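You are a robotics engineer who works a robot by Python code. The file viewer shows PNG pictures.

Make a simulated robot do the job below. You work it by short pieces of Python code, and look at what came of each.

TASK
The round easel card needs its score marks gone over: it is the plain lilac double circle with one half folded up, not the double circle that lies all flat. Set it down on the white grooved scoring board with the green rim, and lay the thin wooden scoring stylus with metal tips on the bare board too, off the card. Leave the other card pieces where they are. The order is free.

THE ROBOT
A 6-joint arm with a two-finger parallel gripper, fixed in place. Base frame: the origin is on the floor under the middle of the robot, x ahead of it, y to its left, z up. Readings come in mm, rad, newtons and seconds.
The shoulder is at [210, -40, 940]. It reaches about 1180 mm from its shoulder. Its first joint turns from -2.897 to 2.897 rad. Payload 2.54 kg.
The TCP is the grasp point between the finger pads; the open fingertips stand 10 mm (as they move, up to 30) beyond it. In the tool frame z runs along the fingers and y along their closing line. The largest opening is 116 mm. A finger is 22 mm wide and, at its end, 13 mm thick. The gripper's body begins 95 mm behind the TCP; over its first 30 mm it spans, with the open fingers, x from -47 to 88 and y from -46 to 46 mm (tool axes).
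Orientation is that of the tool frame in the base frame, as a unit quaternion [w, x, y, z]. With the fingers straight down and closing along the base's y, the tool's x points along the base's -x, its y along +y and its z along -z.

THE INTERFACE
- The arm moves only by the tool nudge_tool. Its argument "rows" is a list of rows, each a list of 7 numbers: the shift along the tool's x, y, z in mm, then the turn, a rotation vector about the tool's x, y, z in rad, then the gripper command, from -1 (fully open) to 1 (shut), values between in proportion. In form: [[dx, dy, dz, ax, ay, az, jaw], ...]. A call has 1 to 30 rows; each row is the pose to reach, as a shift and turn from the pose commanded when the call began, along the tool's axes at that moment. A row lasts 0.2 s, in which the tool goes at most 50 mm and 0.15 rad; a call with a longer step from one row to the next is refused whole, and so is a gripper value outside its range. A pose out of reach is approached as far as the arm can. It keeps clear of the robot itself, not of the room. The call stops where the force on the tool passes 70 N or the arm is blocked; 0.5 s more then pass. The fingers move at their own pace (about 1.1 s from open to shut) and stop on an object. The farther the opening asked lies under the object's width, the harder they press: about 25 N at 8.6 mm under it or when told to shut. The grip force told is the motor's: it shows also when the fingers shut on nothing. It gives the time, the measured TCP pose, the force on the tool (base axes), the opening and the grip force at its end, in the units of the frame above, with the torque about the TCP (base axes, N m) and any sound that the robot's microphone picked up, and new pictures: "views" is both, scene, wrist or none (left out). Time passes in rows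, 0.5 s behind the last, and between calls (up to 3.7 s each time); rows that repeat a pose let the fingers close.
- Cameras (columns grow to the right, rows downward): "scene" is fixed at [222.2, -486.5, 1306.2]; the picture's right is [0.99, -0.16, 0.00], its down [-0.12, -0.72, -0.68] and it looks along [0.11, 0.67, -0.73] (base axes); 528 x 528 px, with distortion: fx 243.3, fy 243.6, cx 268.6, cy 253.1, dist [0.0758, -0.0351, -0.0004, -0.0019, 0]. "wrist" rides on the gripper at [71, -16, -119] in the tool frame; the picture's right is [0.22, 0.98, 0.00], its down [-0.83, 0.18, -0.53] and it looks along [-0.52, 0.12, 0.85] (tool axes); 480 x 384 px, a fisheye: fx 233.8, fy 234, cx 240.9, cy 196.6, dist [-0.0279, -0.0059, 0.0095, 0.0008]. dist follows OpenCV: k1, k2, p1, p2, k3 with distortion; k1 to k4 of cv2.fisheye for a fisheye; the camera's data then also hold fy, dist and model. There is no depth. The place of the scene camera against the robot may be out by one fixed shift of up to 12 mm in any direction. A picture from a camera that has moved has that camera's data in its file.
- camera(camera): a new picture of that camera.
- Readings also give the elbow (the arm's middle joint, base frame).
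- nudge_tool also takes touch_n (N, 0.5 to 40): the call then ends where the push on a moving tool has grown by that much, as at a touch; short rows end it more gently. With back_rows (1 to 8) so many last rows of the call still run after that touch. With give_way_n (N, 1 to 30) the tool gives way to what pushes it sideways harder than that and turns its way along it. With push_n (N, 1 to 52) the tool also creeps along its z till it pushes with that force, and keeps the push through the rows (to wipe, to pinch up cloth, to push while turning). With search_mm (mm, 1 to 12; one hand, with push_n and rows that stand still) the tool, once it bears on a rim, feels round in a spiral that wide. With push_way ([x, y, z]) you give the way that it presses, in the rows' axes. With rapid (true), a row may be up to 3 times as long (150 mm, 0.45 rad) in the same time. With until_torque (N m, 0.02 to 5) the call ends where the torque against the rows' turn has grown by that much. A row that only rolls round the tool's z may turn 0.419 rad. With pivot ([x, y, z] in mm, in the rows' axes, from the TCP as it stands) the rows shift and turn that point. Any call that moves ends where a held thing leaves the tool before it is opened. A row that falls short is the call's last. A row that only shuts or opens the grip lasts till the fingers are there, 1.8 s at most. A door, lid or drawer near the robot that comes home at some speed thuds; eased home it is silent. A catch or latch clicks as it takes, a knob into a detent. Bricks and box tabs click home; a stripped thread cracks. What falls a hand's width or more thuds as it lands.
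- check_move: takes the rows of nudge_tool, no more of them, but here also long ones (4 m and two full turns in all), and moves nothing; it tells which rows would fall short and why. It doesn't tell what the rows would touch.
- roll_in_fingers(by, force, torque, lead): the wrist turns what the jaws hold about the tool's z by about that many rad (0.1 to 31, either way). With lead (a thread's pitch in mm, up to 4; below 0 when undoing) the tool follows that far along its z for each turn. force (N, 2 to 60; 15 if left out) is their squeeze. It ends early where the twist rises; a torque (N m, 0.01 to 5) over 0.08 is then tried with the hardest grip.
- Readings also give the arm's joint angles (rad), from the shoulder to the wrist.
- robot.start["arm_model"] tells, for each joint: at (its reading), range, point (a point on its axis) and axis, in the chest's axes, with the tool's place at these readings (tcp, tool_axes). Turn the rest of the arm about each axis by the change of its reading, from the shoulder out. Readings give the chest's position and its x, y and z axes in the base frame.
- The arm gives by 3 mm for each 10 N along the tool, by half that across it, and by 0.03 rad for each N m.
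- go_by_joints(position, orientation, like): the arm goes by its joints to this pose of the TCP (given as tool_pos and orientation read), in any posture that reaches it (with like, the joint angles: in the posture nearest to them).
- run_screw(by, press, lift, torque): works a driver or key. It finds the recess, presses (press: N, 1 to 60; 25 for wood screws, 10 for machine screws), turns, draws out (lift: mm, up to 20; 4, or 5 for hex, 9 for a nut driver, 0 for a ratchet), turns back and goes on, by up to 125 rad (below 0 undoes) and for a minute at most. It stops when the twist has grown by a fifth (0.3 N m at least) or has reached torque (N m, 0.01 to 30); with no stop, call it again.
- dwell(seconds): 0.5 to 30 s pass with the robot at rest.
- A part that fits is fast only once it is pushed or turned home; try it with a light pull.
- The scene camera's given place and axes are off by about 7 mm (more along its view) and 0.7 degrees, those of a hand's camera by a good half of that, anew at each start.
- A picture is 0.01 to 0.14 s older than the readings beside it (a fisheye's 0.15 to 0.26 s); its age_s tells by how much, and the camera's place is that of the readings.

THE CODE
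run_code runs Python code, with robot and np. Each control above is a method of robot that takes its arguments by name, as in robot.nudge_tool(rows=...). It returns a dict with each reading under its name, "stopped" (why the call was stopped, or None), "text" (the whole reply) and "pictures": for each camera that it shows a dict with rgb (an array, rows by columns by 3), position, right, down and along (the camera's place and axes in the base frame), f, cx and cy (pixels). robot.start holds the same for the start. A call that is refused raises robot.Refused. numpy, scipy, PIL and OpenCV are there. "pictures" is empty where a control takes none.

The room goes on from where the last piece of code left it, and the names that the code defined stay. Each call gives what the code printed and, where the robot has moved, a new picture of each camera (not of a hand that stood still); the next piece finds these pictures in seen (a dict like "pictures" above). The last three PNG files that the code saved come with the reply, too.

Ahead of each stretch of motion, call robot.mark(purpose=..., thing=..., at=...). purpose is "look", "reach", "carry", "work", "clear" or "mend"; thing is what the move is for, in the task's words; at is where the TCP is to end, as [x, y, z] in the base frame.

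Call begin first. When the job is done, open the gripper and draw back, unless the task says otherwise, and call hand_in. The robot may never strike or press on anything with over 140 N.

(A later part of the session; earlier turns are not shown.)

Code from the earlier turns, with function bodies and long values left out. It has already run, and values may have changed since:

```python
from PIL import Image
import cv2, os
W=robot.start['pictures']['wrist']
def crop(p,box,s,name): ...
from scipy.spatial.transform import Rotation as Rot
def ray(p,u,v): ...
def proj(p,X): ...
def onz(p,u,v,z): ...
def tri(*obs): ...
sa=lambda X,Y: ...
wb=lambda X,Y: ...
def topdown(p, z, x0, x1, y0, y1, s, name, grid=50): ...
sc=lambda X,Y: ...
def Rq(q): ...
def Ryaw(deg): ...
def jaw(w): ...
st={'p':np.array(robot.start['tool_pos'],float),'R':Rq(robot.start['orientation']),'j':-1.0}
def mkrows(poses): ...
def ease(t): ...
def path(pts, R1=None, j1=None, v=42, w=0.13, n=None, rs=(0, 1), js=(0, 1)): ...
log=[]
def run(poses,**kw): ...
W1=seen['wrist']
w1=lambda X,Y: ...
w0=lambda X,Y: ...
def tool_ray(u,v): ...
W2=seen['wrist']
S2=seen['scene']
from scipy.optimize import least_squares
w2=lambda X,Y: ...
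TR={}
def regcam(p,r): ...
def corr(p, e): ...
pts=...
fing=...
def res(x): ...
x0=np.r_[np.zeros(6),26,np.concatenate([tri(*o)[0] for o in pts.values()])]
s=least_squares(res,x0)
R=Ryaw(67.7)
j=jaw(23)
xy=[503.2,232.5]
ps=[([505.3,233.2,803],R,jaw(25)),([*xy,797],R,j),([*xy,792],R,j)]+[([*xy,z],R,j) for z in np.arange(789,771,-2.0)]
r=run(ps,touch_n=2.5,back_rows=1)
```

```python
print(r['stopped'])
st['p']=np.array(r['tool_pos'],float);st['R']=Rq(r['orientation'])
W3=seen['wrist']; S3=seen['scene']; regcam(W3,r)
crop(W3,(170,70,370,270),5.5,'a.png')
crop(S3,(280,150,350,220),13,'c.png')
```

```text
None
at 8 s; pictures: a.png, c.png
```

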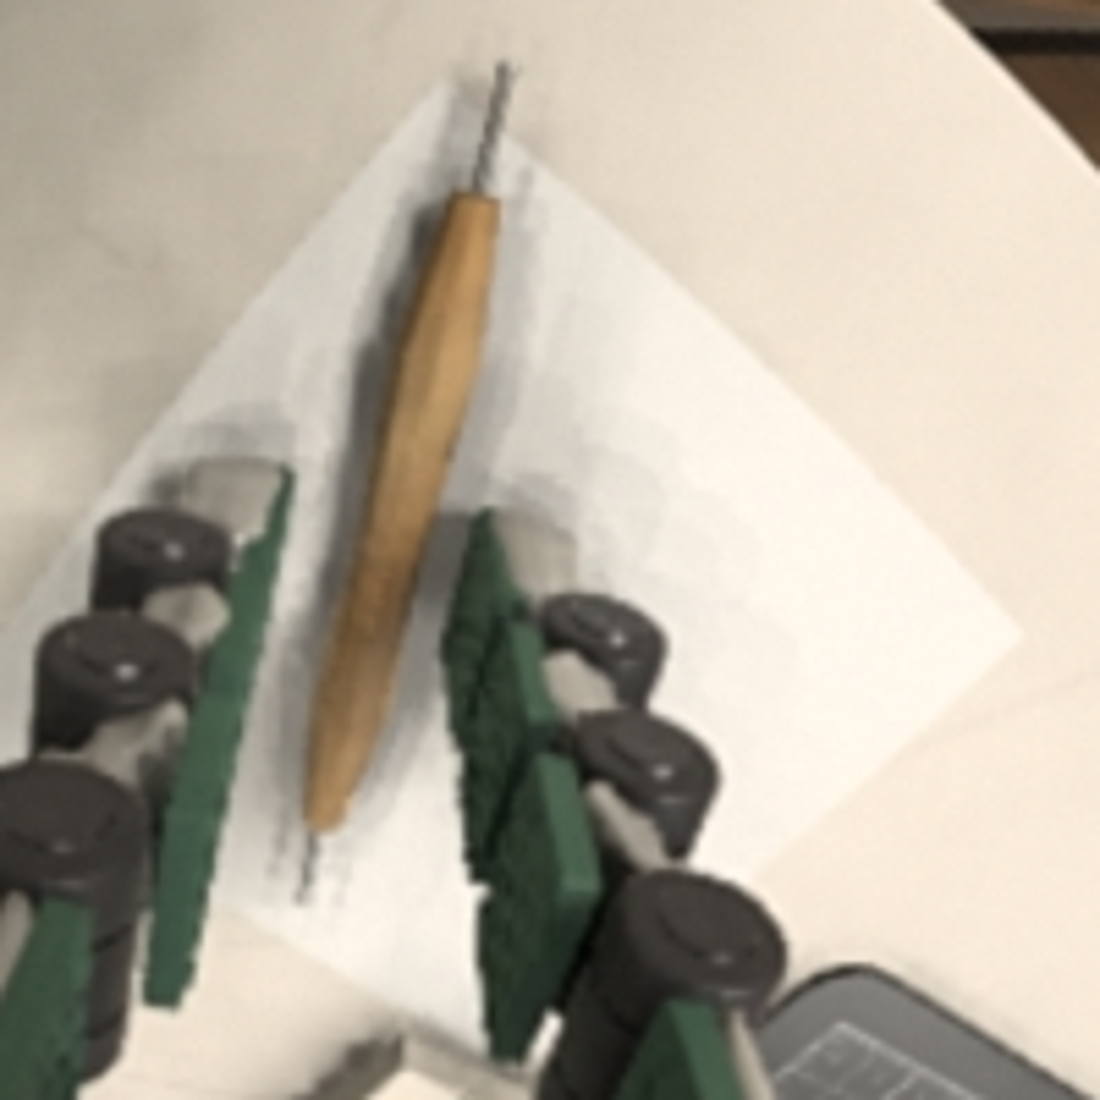

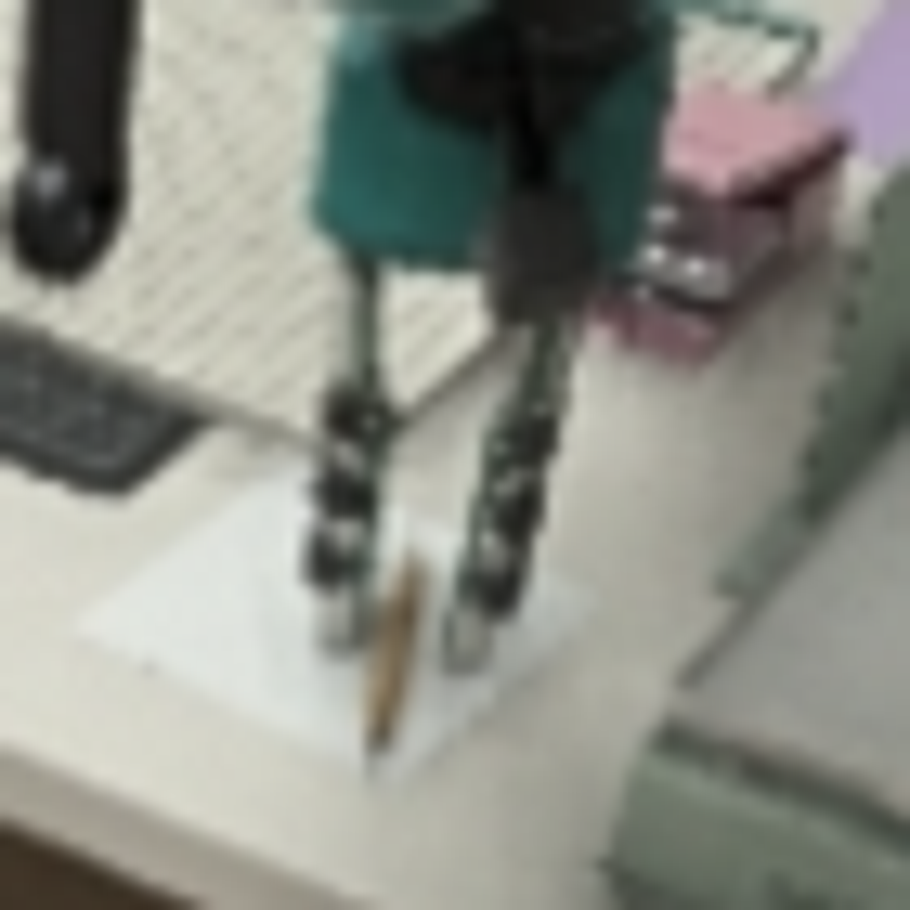

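```python
w3=lambda X,Y:(W3,170+X/5.5-.5,70+Y/5.5-.5)
for k,q in dict(tn=(504,66),wn=(475,199),wf=(321,828),tf=(301,900),pl=(1023,634)).items(): pts[k].append(w3(*q))
fing+= [(w3(292,470),(11,-11.2)),(w3(481,510),(11,11.2)),(w3(442,657),(-11,11.2))]
x0=np.r_[np.zeros(6),26,np.concatenate([tri(*o)[0] for o in pts.values()])]
s=least_squares(res,x0); E=s.x[:6]
print(s.x[:3],np.degrees(s.x[3:6]),s.x[6],s.cost)
for i,k in enumerate(pts): print(k,s.x[7+3*i:10+3*i])
print(np.sqrt(np.diag(np.linalg.inv(s.jac.T@s.jac)))[:10])
print(np.round(res(s.x),1))
```

```text
[-1.05  1.87  1.25] [0.29 0.82 0.65] 22.78717394958496 74.00377154022316
tn [479.87 177.36 765.09]
wn [485.49 192.14 764.39]
wf [519.76 275.44 765.52]
tf [526.02 289.84 763.61]
pl [415.01 262.16 764.44]
bn [515.45 326.06 768.29]
[0.49 1.56 2.17 0.   0.   0.   3.02 0.47 0.8  3.69]
[-0.4  0.7  0.5  1.   2.9  2.3 -0.3  0.   0.7 -0.6  3.9  1.2 -3.9 -0.6
  0.8 -0.   1.1 -0.7  3.6  1.7 -4.  -1.3 -0.8 -1.   1.  -0.2  2.2  1.3
 -2.8 -0.7  0.2 -0.3  0.5 -0.1  2.5  0.9 -2.9 -0.7 -0.5  1.   1.5 -0.7
  2.7  1.4 -3.1 -1.  -1.1 -0.9 -0.2  0.6  0.1  0.2 -0.2 -0.2  0.2 -0.4
  0.2  0.8  0.5 -0.2  0.7 -0.8 -0.   0.7  0.3 -0.1 -0.2 -0.6 -0.6  0.4]
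at 8 s; pictures: none, as the robot has not moved
```

```python
for p in (W1,W2,W3): print(p['position'],np.round(p['along'],4)*100,p['age_s'])
ims=[topdown(corr(p,E),761,380,640,130,390,2,'t.png',50) for p in (W,W1,W2,W3)]
Image.fromarray(np.vstack([np.hstack(ims[:2]),np.hstack(ims[2:])])).save('a.png'); os.remove('t.png')
```

```text
[ 478.3  140.2 1023.9] [  8.64  52.61 -84.6 ] 0.159
[495.1 164.1 927.4] [  8.99  53.19 -84.2 ] 0.16
[490.4 163.8 911. ] [  8.97  52.93 -84.37] 0.172
at 8 s; pictures: a.png
```

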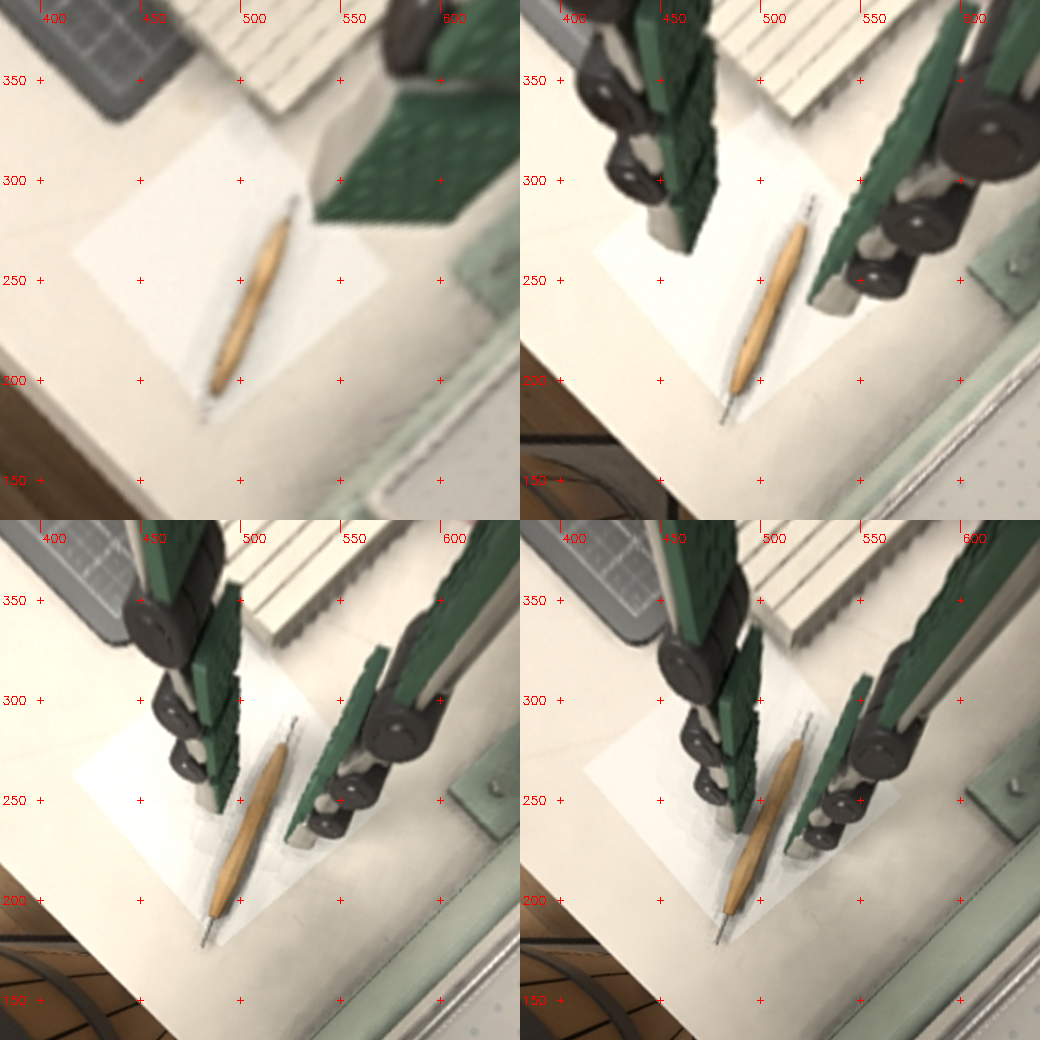

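```python
def run(poses,**kw):
    r=robot.nudge_tool(rows=mkrows(poses),**kw); log.append(r)
    if r['stopped'] is None and 'a touch' not in r['text']: st['p'],st['R']=np.array(poses[-1][0],float),poses[-1][1]
    else: st['p'],st['R']=np.array(r['tool_pos'],float),Rq(r['orientation'])
    st['j']=poses[-1][2]
    print(r['text']); return r
robot.mark(purpose='reach',thing='scoring stylus',at=[float(x) for x in st['p']])
r=run([(st['p'],st['R'],1.0)])
```

```text
time: 9.4
tool_pos: [503.9, 234.4, 792.3]
orientation: [-0.001, -0.558, 0.83, 0.001]
ft_force: [0.0, -0.2, 0.7]
mean force: [-0.05, -0.22, 0.04]
torque: [-0.01, -0.02, 0.02]
finger_gap: 8.7
gripper_force: 25.0
joint angles: [-0.749, 0.213, 0.0, 2.592, 0.003, 1.569, -0.436]
elbow: [280.7, 25.2, 1377.6]
joints allow a turn about the tool's z of: [3.316, -2.443]
chest position: [211.1, -0.5, 939.7]
chest axes: [[1.0, 0.0, -0.0007], [0.0, 1.0, -0.0005], [0.0007, 0.0005, 1.0]]
at 9 s; pictures: scene, wrist
```

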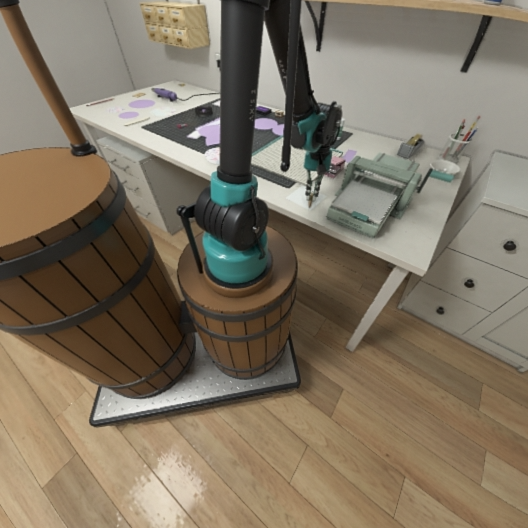

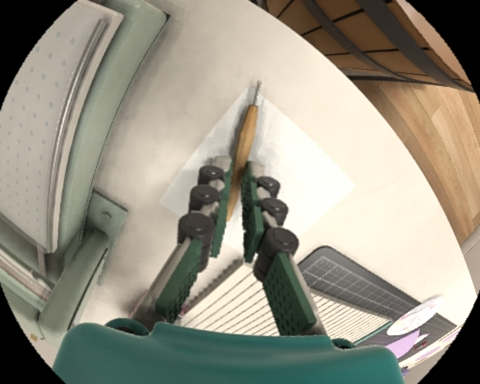

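```python
W4=seen['wrist']; regcam(W4,r)
E=np.array([0.2,1.2,1.0,*np.radians([0.28,0.55,0.5])])
a=topdown(corr(W,E),770,200,820,250,870,1.5,'a.png',50)
b=topdown(corr(W1,E),770,0,820,250,1070,1.2,'b.png',50)
crop(W1,(330,250,460,370),8,'c.png')
```

```text
at 9 s; pictures: a.png, b.png, c.png
```

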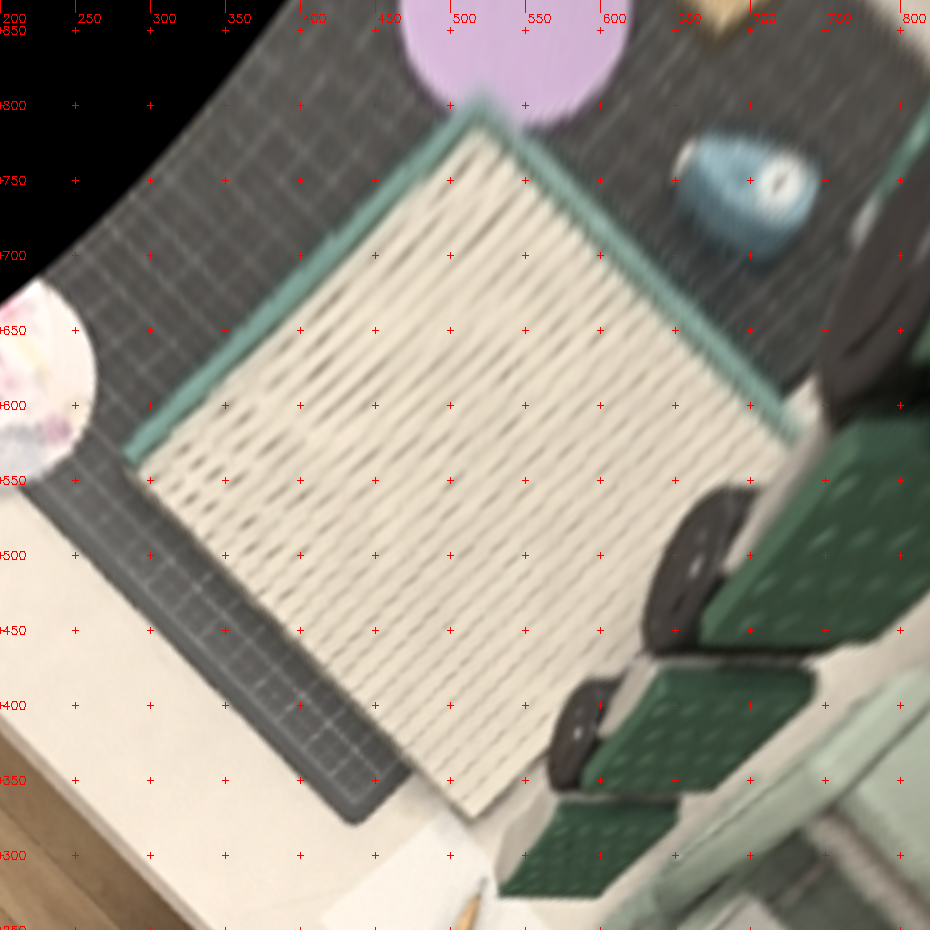

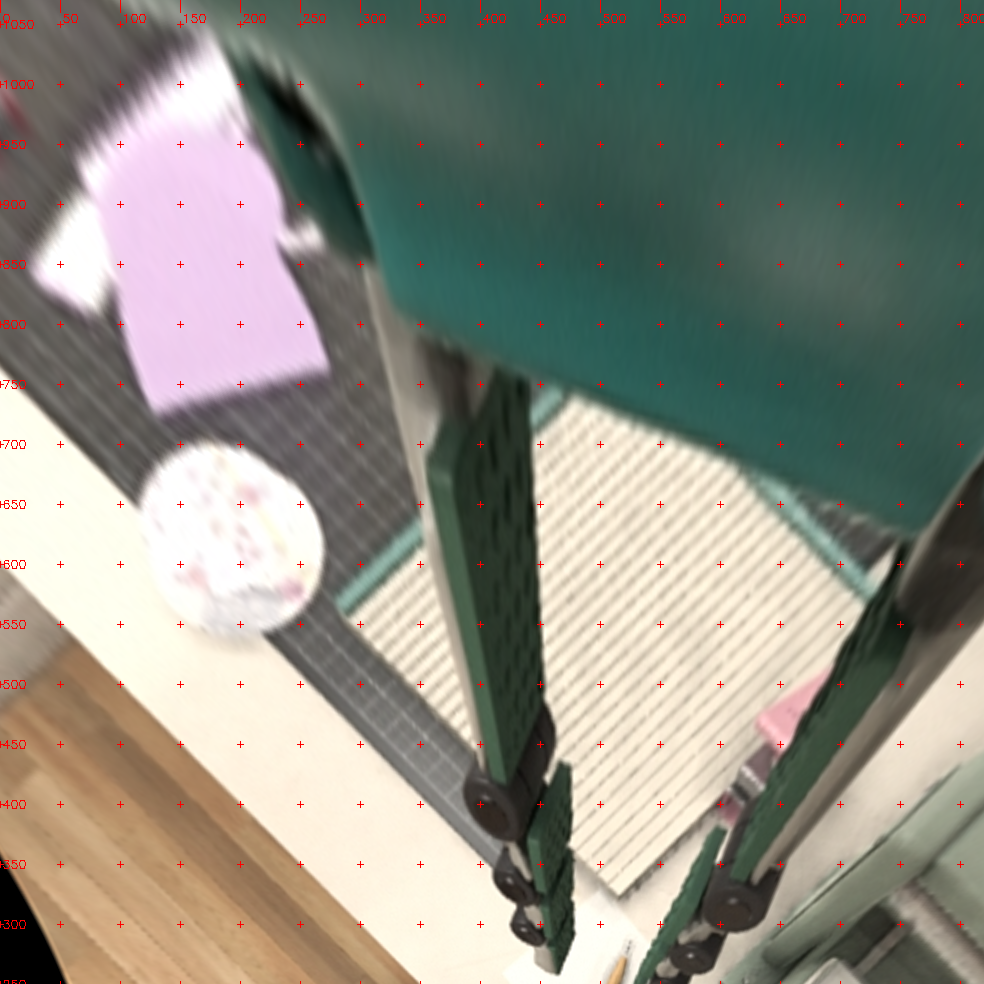

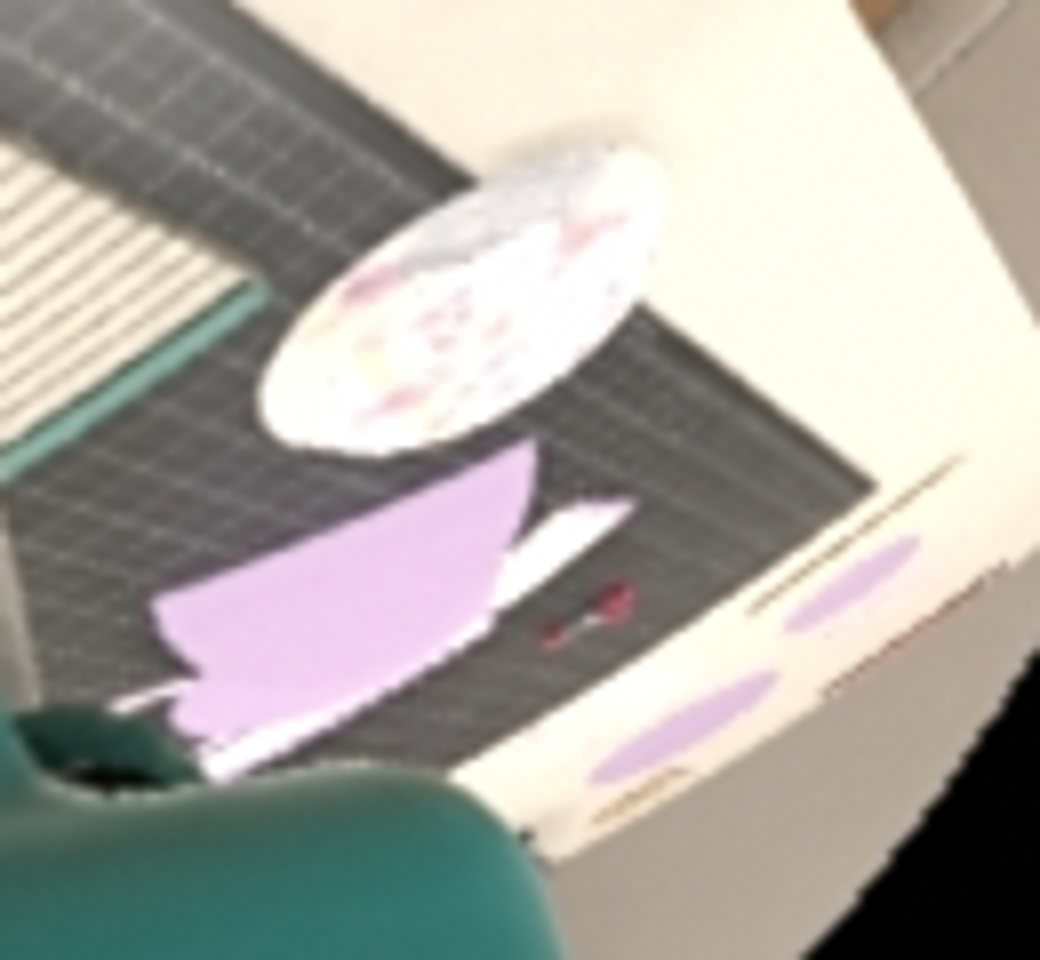

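```python
N=np.array([516,324.]); e1=np.array([np.cos(np.radians(44.5)),np.sin(np.radians(44.5))]); e2=np.array([-e1[1],e1[0]])
sp=N+110*e1+58*e2; print(sp)
p0=st['p']
ps=path([[p0[0],p0[1],880],[p0[0]+3,p0[1]+10,880],[sp[0]-3,sp[1]-10,880],[*sp,880],[*sp,816]],Ryaw(44.5),1.0,v=38,rs=(0.25,0.85))
for p,R,j in ps: print(p,end=' ')
print(robot.check_move(rows=mkrows(ps))['text'])
robot.mark(purpose='carry',thing='scoring stylus',at=[float(sp[0]),float(sp[1]),802])
r=run(ps)
```

```text
[553.8  442.47]
[504.01 234.62 798.56] [504.16 235.22 815.01] [505.44 240.35 839.2 ] [510.46 261.1  861.05] [518.29 293.9  871.32] [526.92 330.17 875.01] [535.58 366.63 874.75] [543.71 400.77 870.49] [550.43 428.75 859.11] [553.42 440.97 838.33] [553.79 442.42 821.96] [553.8  442.47 816.  ] every row is in reach
time: 12.6
tool_pos: [553.9, 441.5, 816.6]
orientation: [-0.003, -0.378, 0.926, -0.001]
ft_force: [0.0, -0.5, 0.7]
torque: [-0.03, 0.0, -0.04]
finger_gap: 8.7
gripper_force: 24.7
joint angles: [-0.951, 0.48, 0.0, 2.332, 0.0, 1.574, 0.176]
elbow: [329.2, 127.5, 1335.4]
joints allow a turn about the tool's z of: [2.793, -3.142]
chest position: [210.7, 1.5, 939.2]
chest axes: [[1.0, 0.0, -0.0007], [0.0, 1.0, -0.0011], [0.0007, 0.0011, 1.0]]
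at 13 s; pictures: scene, wrist
```

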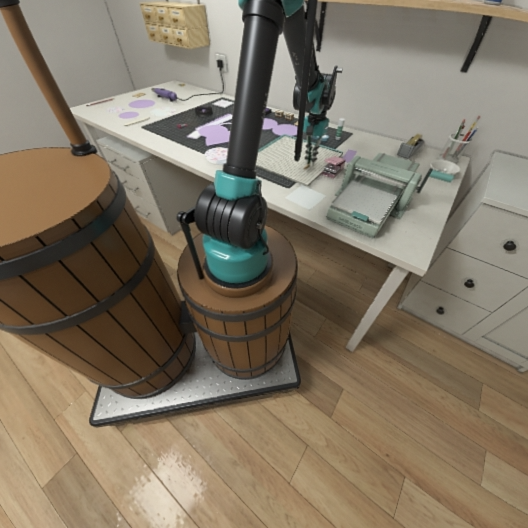

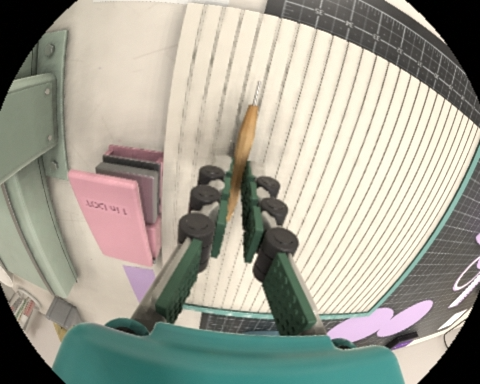

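```python
W5=seen['wrist']; regcam(W5,r)
a=topdown(corr(W5,E),771,450,650,310,530,5,'a.png',50)
crop(W5,(170,60,330,260),5,'b.png')
```

```text
at 13 s; pictures: a.png, b.png
```

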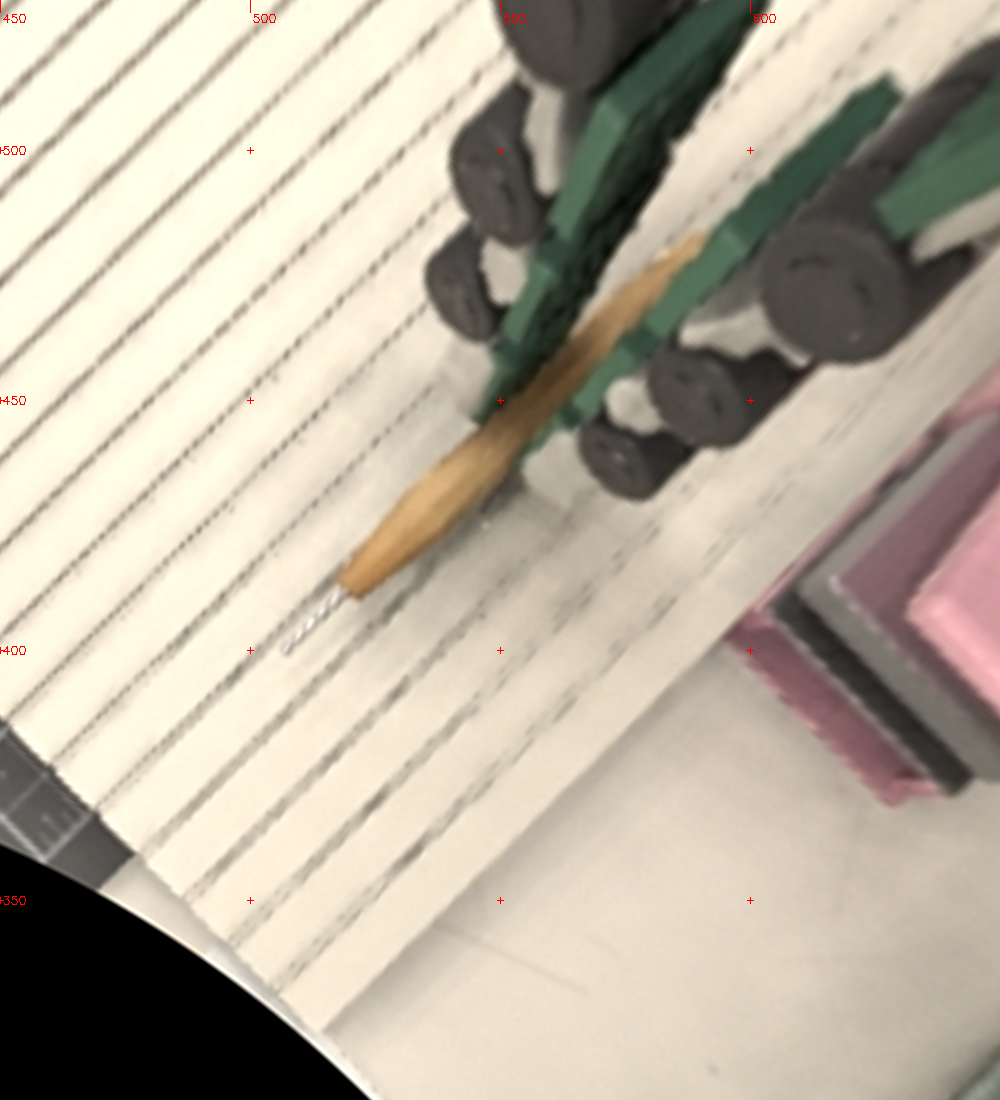

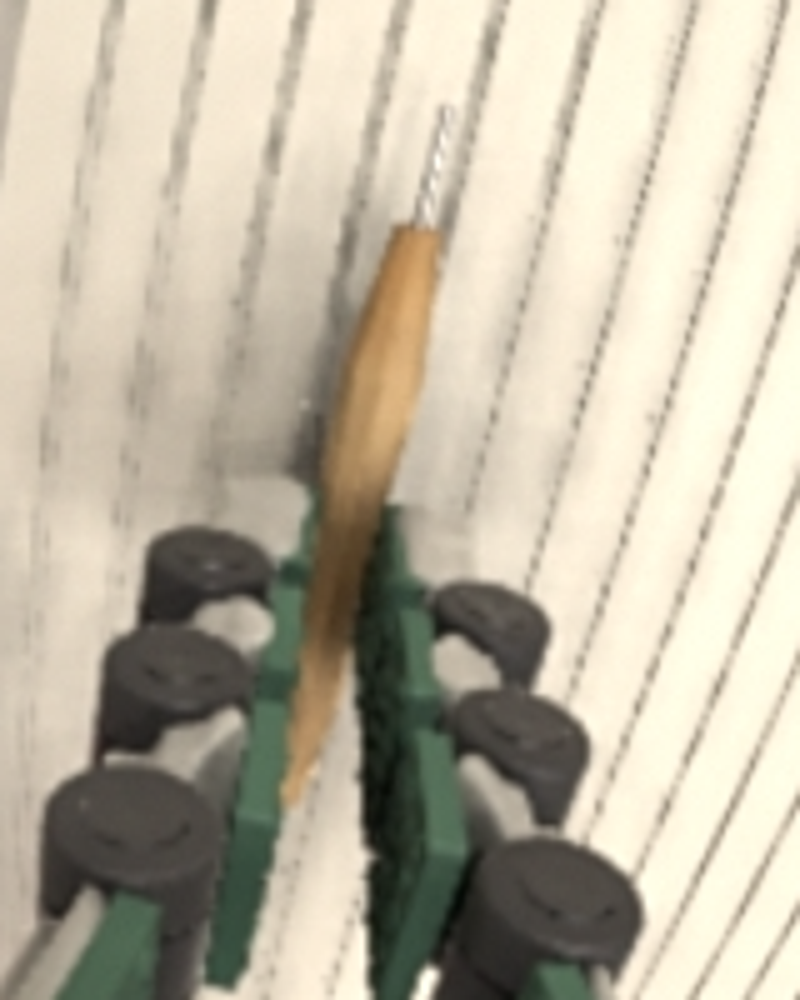

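```python
xy=st['p'][:2]-6*e2; R=Ryaw(44.3)
ps=[([*(st['p'][:2]-3*e2),813],R,1.0),([*xy,810],R,1.0)]+[([*xy,z],R,1.0) for z in np.arange(807.5,794,-1.5)]
robot.mark(purpose='carry',thing='scoring stylus',at=[float(xy[0]),float(xy[1]),802])
r=run(ps,touch_n=1.5)
```

```text
time: 14.6
tool_pos: [557.6, 437.3, 805.4]
orientation: [-0.003, -0.378, 0.926, -0.001]
ft_force: [-0.1, 0.2, 1.8]
torque: [0.02, -0.11, -0.06]
finger_gap: 8.7
gripper_force: 25.0
joint angles: [-0.941, 0.497, 0.0, 2.361, 0.0, 1.574, 0.166]
elbow: [335.8, 134.2, 1330.5]
joints allow a turn about the tool's z of: [2.793, -3.142]
chest position: [210.7, 1.5, 939.2]
chest axes: [[1.0, 0.0, -0.0007], [0.0, 1.0, -0.0011], [0.0007, 0.0011, 1.0]]
stopped in row 7: the force on the tool changed by as much as was asked; the commanded pose now lies on the row's line, as far along as the tool got
at 15 s; pictures: scene, wrist
```

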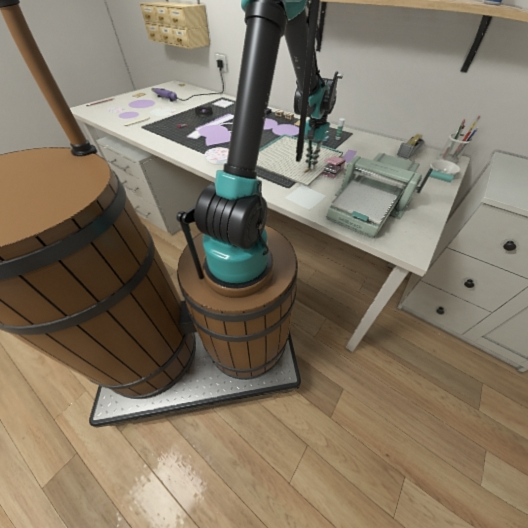

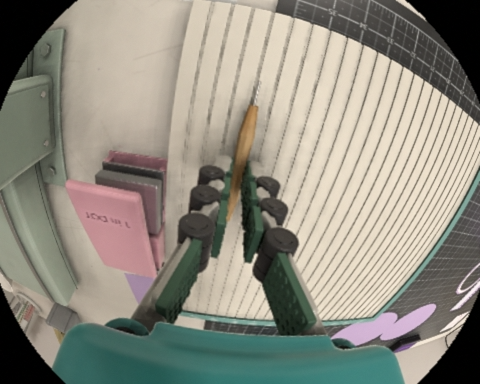

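```python
W6=seen['wrist']; regcam(W6,r); S6=seen['scene']
p0=st['p'].copy(); R=st['R']
robot.mark(purpose='clear',thing='scoring stylus',at=[float(p0[0]),float(p0[1]),860])
ps=[(p0,R,jaw(14)),(p0,R,jaw(26)),(p0+[0,0,1],R,jaw(26)),(p0+[0,0,8],R,jaw(26)),(p0+[0,0,25],R,jaw(26)),(p0+[0,0,45],R,jaw(26)),(p0+[0,0,55],R,jaw(26))]
r=run(ps)
```

```text
time: 17.2
tool_pos: [557.2, 437.4, 859.4]
orientation: [0.003, -0.378, 0.926, -0.001]
ft_force: [1.1, -0.2, -0.9]
torque: [-0.06, 0.02, 0.02]
finger_gap: 26.0
gripper_force: 0.0
joint angles: [-0.944, 0.408, 0.0, 2.234, -0.003, 1.566, 0.168]
elbow: [313.9, 103.6, 1349.4]
joints allow a turn about the tool's z of: [2.793, -3.142]
chest position: [210.7, 1.4, 939.2]
chest axes: [[1.0, 0.0, -0.0007], [0.0, 1.0, -0.0011], [0.0007, 0.0011, 1.0]]
at 17 s; pictures: scene, wrist
```

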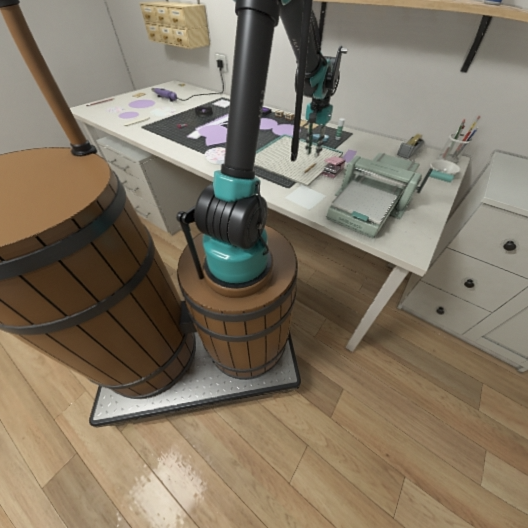

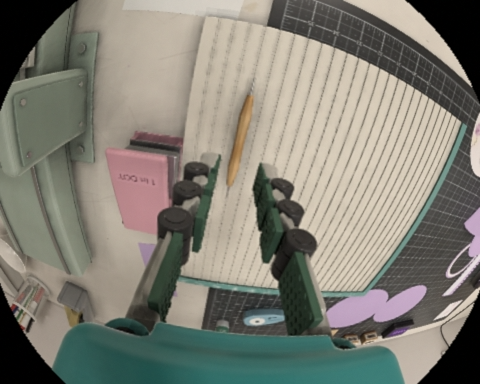

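```python
W7=seen['wrist']; regcam(W7,r); S7=seen['scene']
# average scene pictures for a cleaner card view
acc=np.mean([robot.camera(camera='scene')['pictures']['scene']['rgb'].astype(float) for _ in range(4)],0)
Sm=dict(S7); Sm['rgb']=acc.astype(np.uint8)
crop(Sm,(180,105,250,170),14,'a.png')
crop(W2,(365,280,455,370),11,'b.png')
crop(W7,(400,150,480,330),6,'c.png')
```

```text
at 17 s; pictures: a.png, b.png, c.png
```

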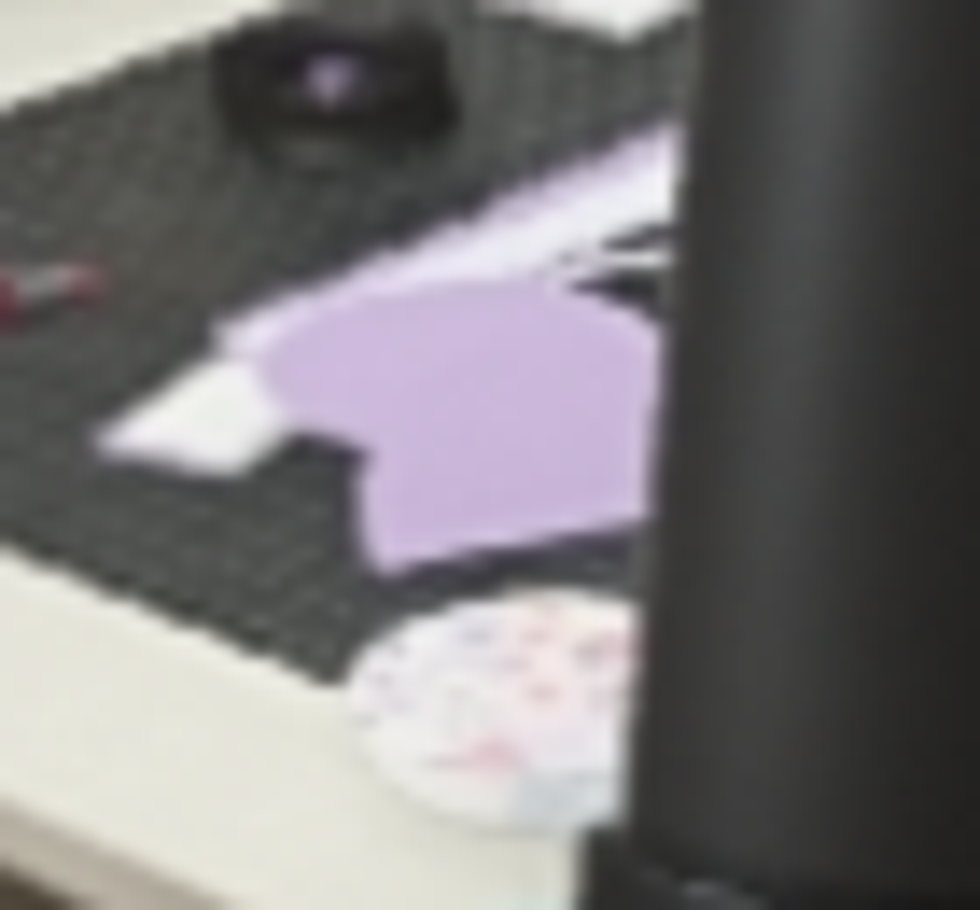

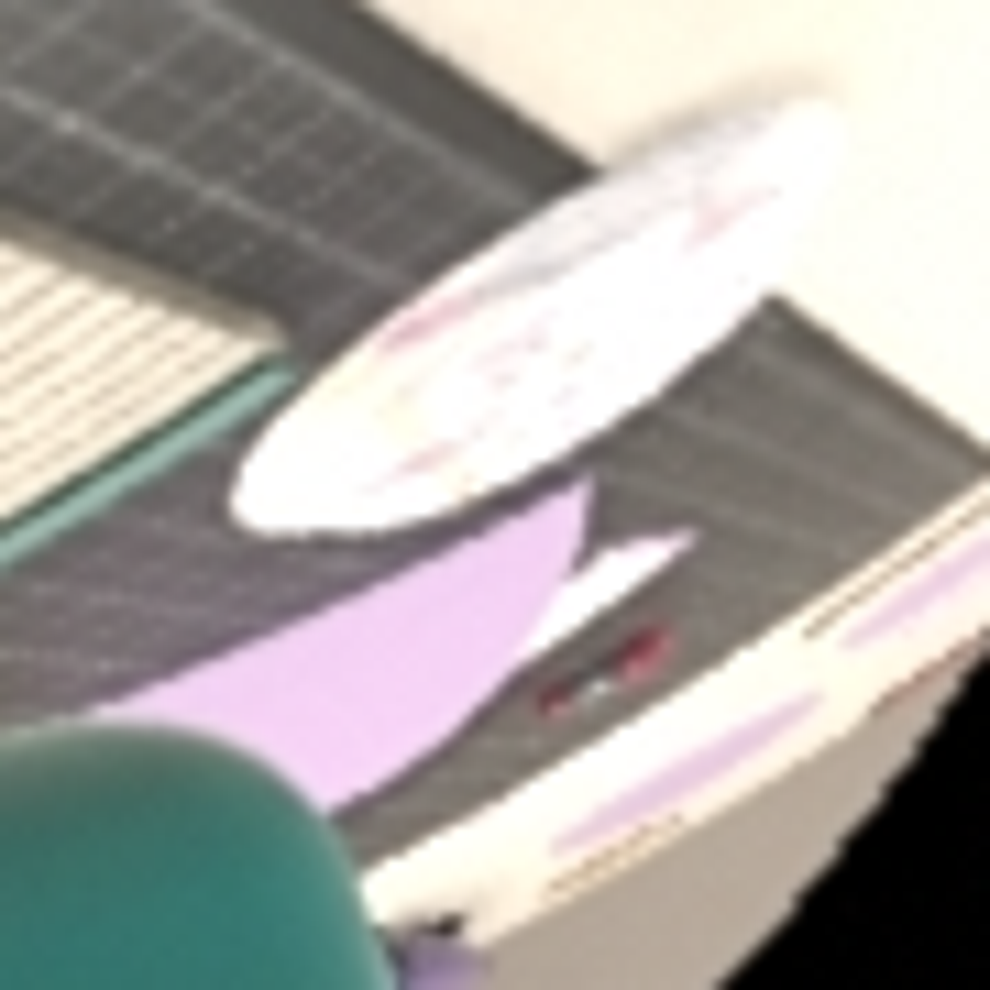

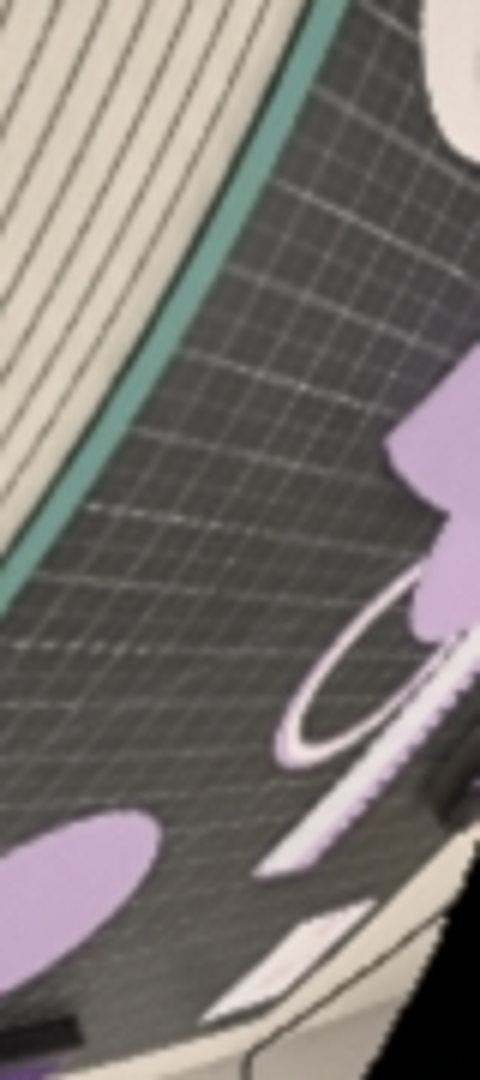

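```python
c1=lambda X,Y:(W1,330+X/8-.5,250+Y/8-.5)
c2=lambda X,Y:(W2,365+X/11-.5,280+Y/11-.5)
c7=lambda X,Y:(W7,400+X/6-.5,150+Y/6-.5)
def cardgeo(x,n=181):
    cx,cy,ph,rr,al,z0=x[:6]
    u=np.array([np.cos(ph),np.sin(ph),0]); a=np.array([-np.sin(ph),np.cos(ph),0]); C=np.array([cx,cy,z0])
    up=np.cos(al)*a+np.sin(al)*np.array([0,0,1.])
    t=np.linspace(0,np.pi,n)
    return C,u,a,up,C+rr*(np.cos(t)[:,None]*u+np.sin(t)[:,None]*up)
def cdist(uv,q):
    A=uv[:-1];B=uv[1:];d=B-A;t=np.clip(((q-A)*d).sum(1)/(d*d).sum(1),0,1)
    return np.linalg.norm(A+t[:,None]*d-q,axis=1).min()
cornL=[c1(535,437),c2(592,478)]; cornR=[c1(150,602),c7(386,442)]
arc=[c1(530,500),c1(505,560),c1(172,648),c1(200,672),c2(580,555),c2(560,605),c2(515,665),c2(440,745),c2(370,790),c2(335,808),c7(410,485),c7(445,515)]
def rs(x):
    C,u,a,up,A=cardgeo(x); out=[(x[5]-764)/2]
    for p,uu,vv in cornL: out+=list(proj(corr(p,E),A[-1])[0]-[uu,vv])
    for p,uu,vv in cornR: out+=list(proj(corr(p,E),A[0])[0]-[uu,vv])
    for p,uu,vv in arc: out.append(cdist(proj(corr(p,E),A),np.array([uu,vv])))
    return np.array(out)
for al in (40,80,120):
    s=least_squares(rs,[200,745,0.22,75,np.radians(al),764]); print(s.x[:2],np.degrees(s.x[2]),s.x[3],np.degrees(s.x[4]),s.x[5],s.cost)
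print(np.round(rs(s.x),1))
```

```text
[193.28 757.89] 13.293525589712353 78.6643006820598 31.870495814380817 765.0754232255892 1.2624407316735893
[193.28 757.89] 13.293530614161194 78.66430009781882 31.87049573105945 765.0754230818839 1.2624407316711264
[193.64 765.74] 26.385425459538844 76.10245826168186 123.59029041043445 762.3041955752302 33.67022633258679
[-0.8 -1.2 -1.1 -2.1 -1.4  1.   1.6  0.1  4.8  0.5  1.6  0.2  0.8  0.3
  0.8  1.5  1.2  1.2  1.   0.1  4.5]
at 17 s; pictures: none, as the robot has not moved
```

```python
tgt=[345,735,895]
Rt=Ryaw(55)
def campose(p,R):
    q=dict(W7); t,Rm=TR[id(W7)]; D=R*Rm.inv()
    q['position']=np.array(p)+D.apply(W7['position']-t)
    for k in ('right','down','along'): q[k]=D.apply(W7[k])
    return q
print(proj(campose(tgt,Rt),[[117,740,765],[270,776,765],[178,822,806],[140,985,765],[90,900,765],[235,930,765]]))
ps=path([[520,490,895],tgt],Rt,jaw(26),v=45)
print(len(ps),robot.check_move(rows=mkrows(ps))['text'])
robot.mark(purpose='reach',thing='round easel card',at=tgt)
r=run(ps)
```

```text
[[412.26  81.82]
 [314.93 140.36]
 [402.19 165.44]
 [404.59 229.24]
 [429.88 180.24]
 [356.84 226.08]]
13 every row is in reach
time: 20.4
tool_pos: [343.9, 736.1, 893.6]
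orientation: [0.005, -0.461, 0.887, -0.002]
ft_force: [0.0, 0.0, 0.0]
torque: [0.01, -0.05, 0.02]
finger_gap: 26.0
gripper_force: 0.1
joint angles: [-1.401, 0.766, 0.0, 1.881, -0.01, 1.566, 0.443]
elbow: [262.2, 262.7, 1260.4]
joints allow a turn about the tool's z of: [2.443, -3.316]
chest position: [209.4, 2.1, 939.2]
chest axes: [[1.0, 0.0001, -0.0005], [-0.0001, 1.0, -0.0021], [0.0005, 0.0021, 1.0]]
at 20 s; pictures: scene, wrist
```

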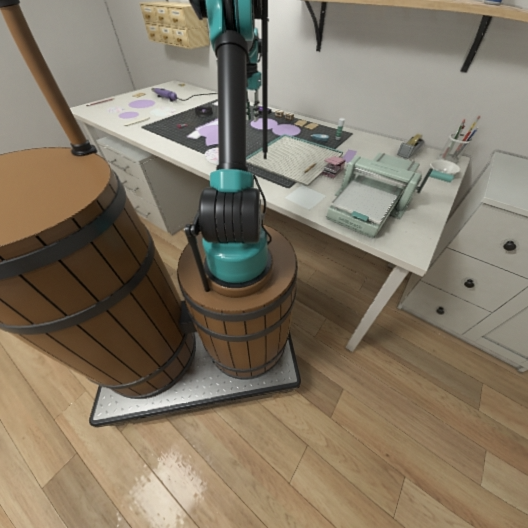

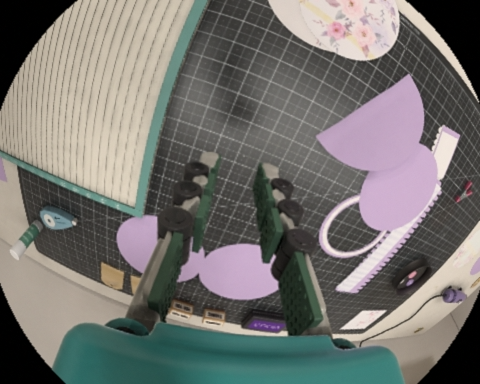

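```python
def avgpic(cam,n=6):
    ps=[robot.camera(camera=cam)['pictures'][cam] for _ in range(n)]
    q=dict(ps[-1]); q['rgb']=np.mean([p['rgb'].astype(float) for p in ps],0).round().astype(np.uint8); return q
W8=avgpic('wrist'); regcam(W8,r)
crop(W8,(300,60,480,270),5.5,'a.png')
im=W8['rgb'][60:270,300:480].astype(float).mean(2)
im=np.clip((im-130)*5,0,255).astype(np.uint8)
Image.fromarray(im).resize((990,1155),Image.BICUBIC).save('b.png')
_=topdown(corr(W8,E),765,0,400,620,1100,2.2,'c.png',50)
```

```text
at 20 s; pictures: a.png, b.png, c.png
```

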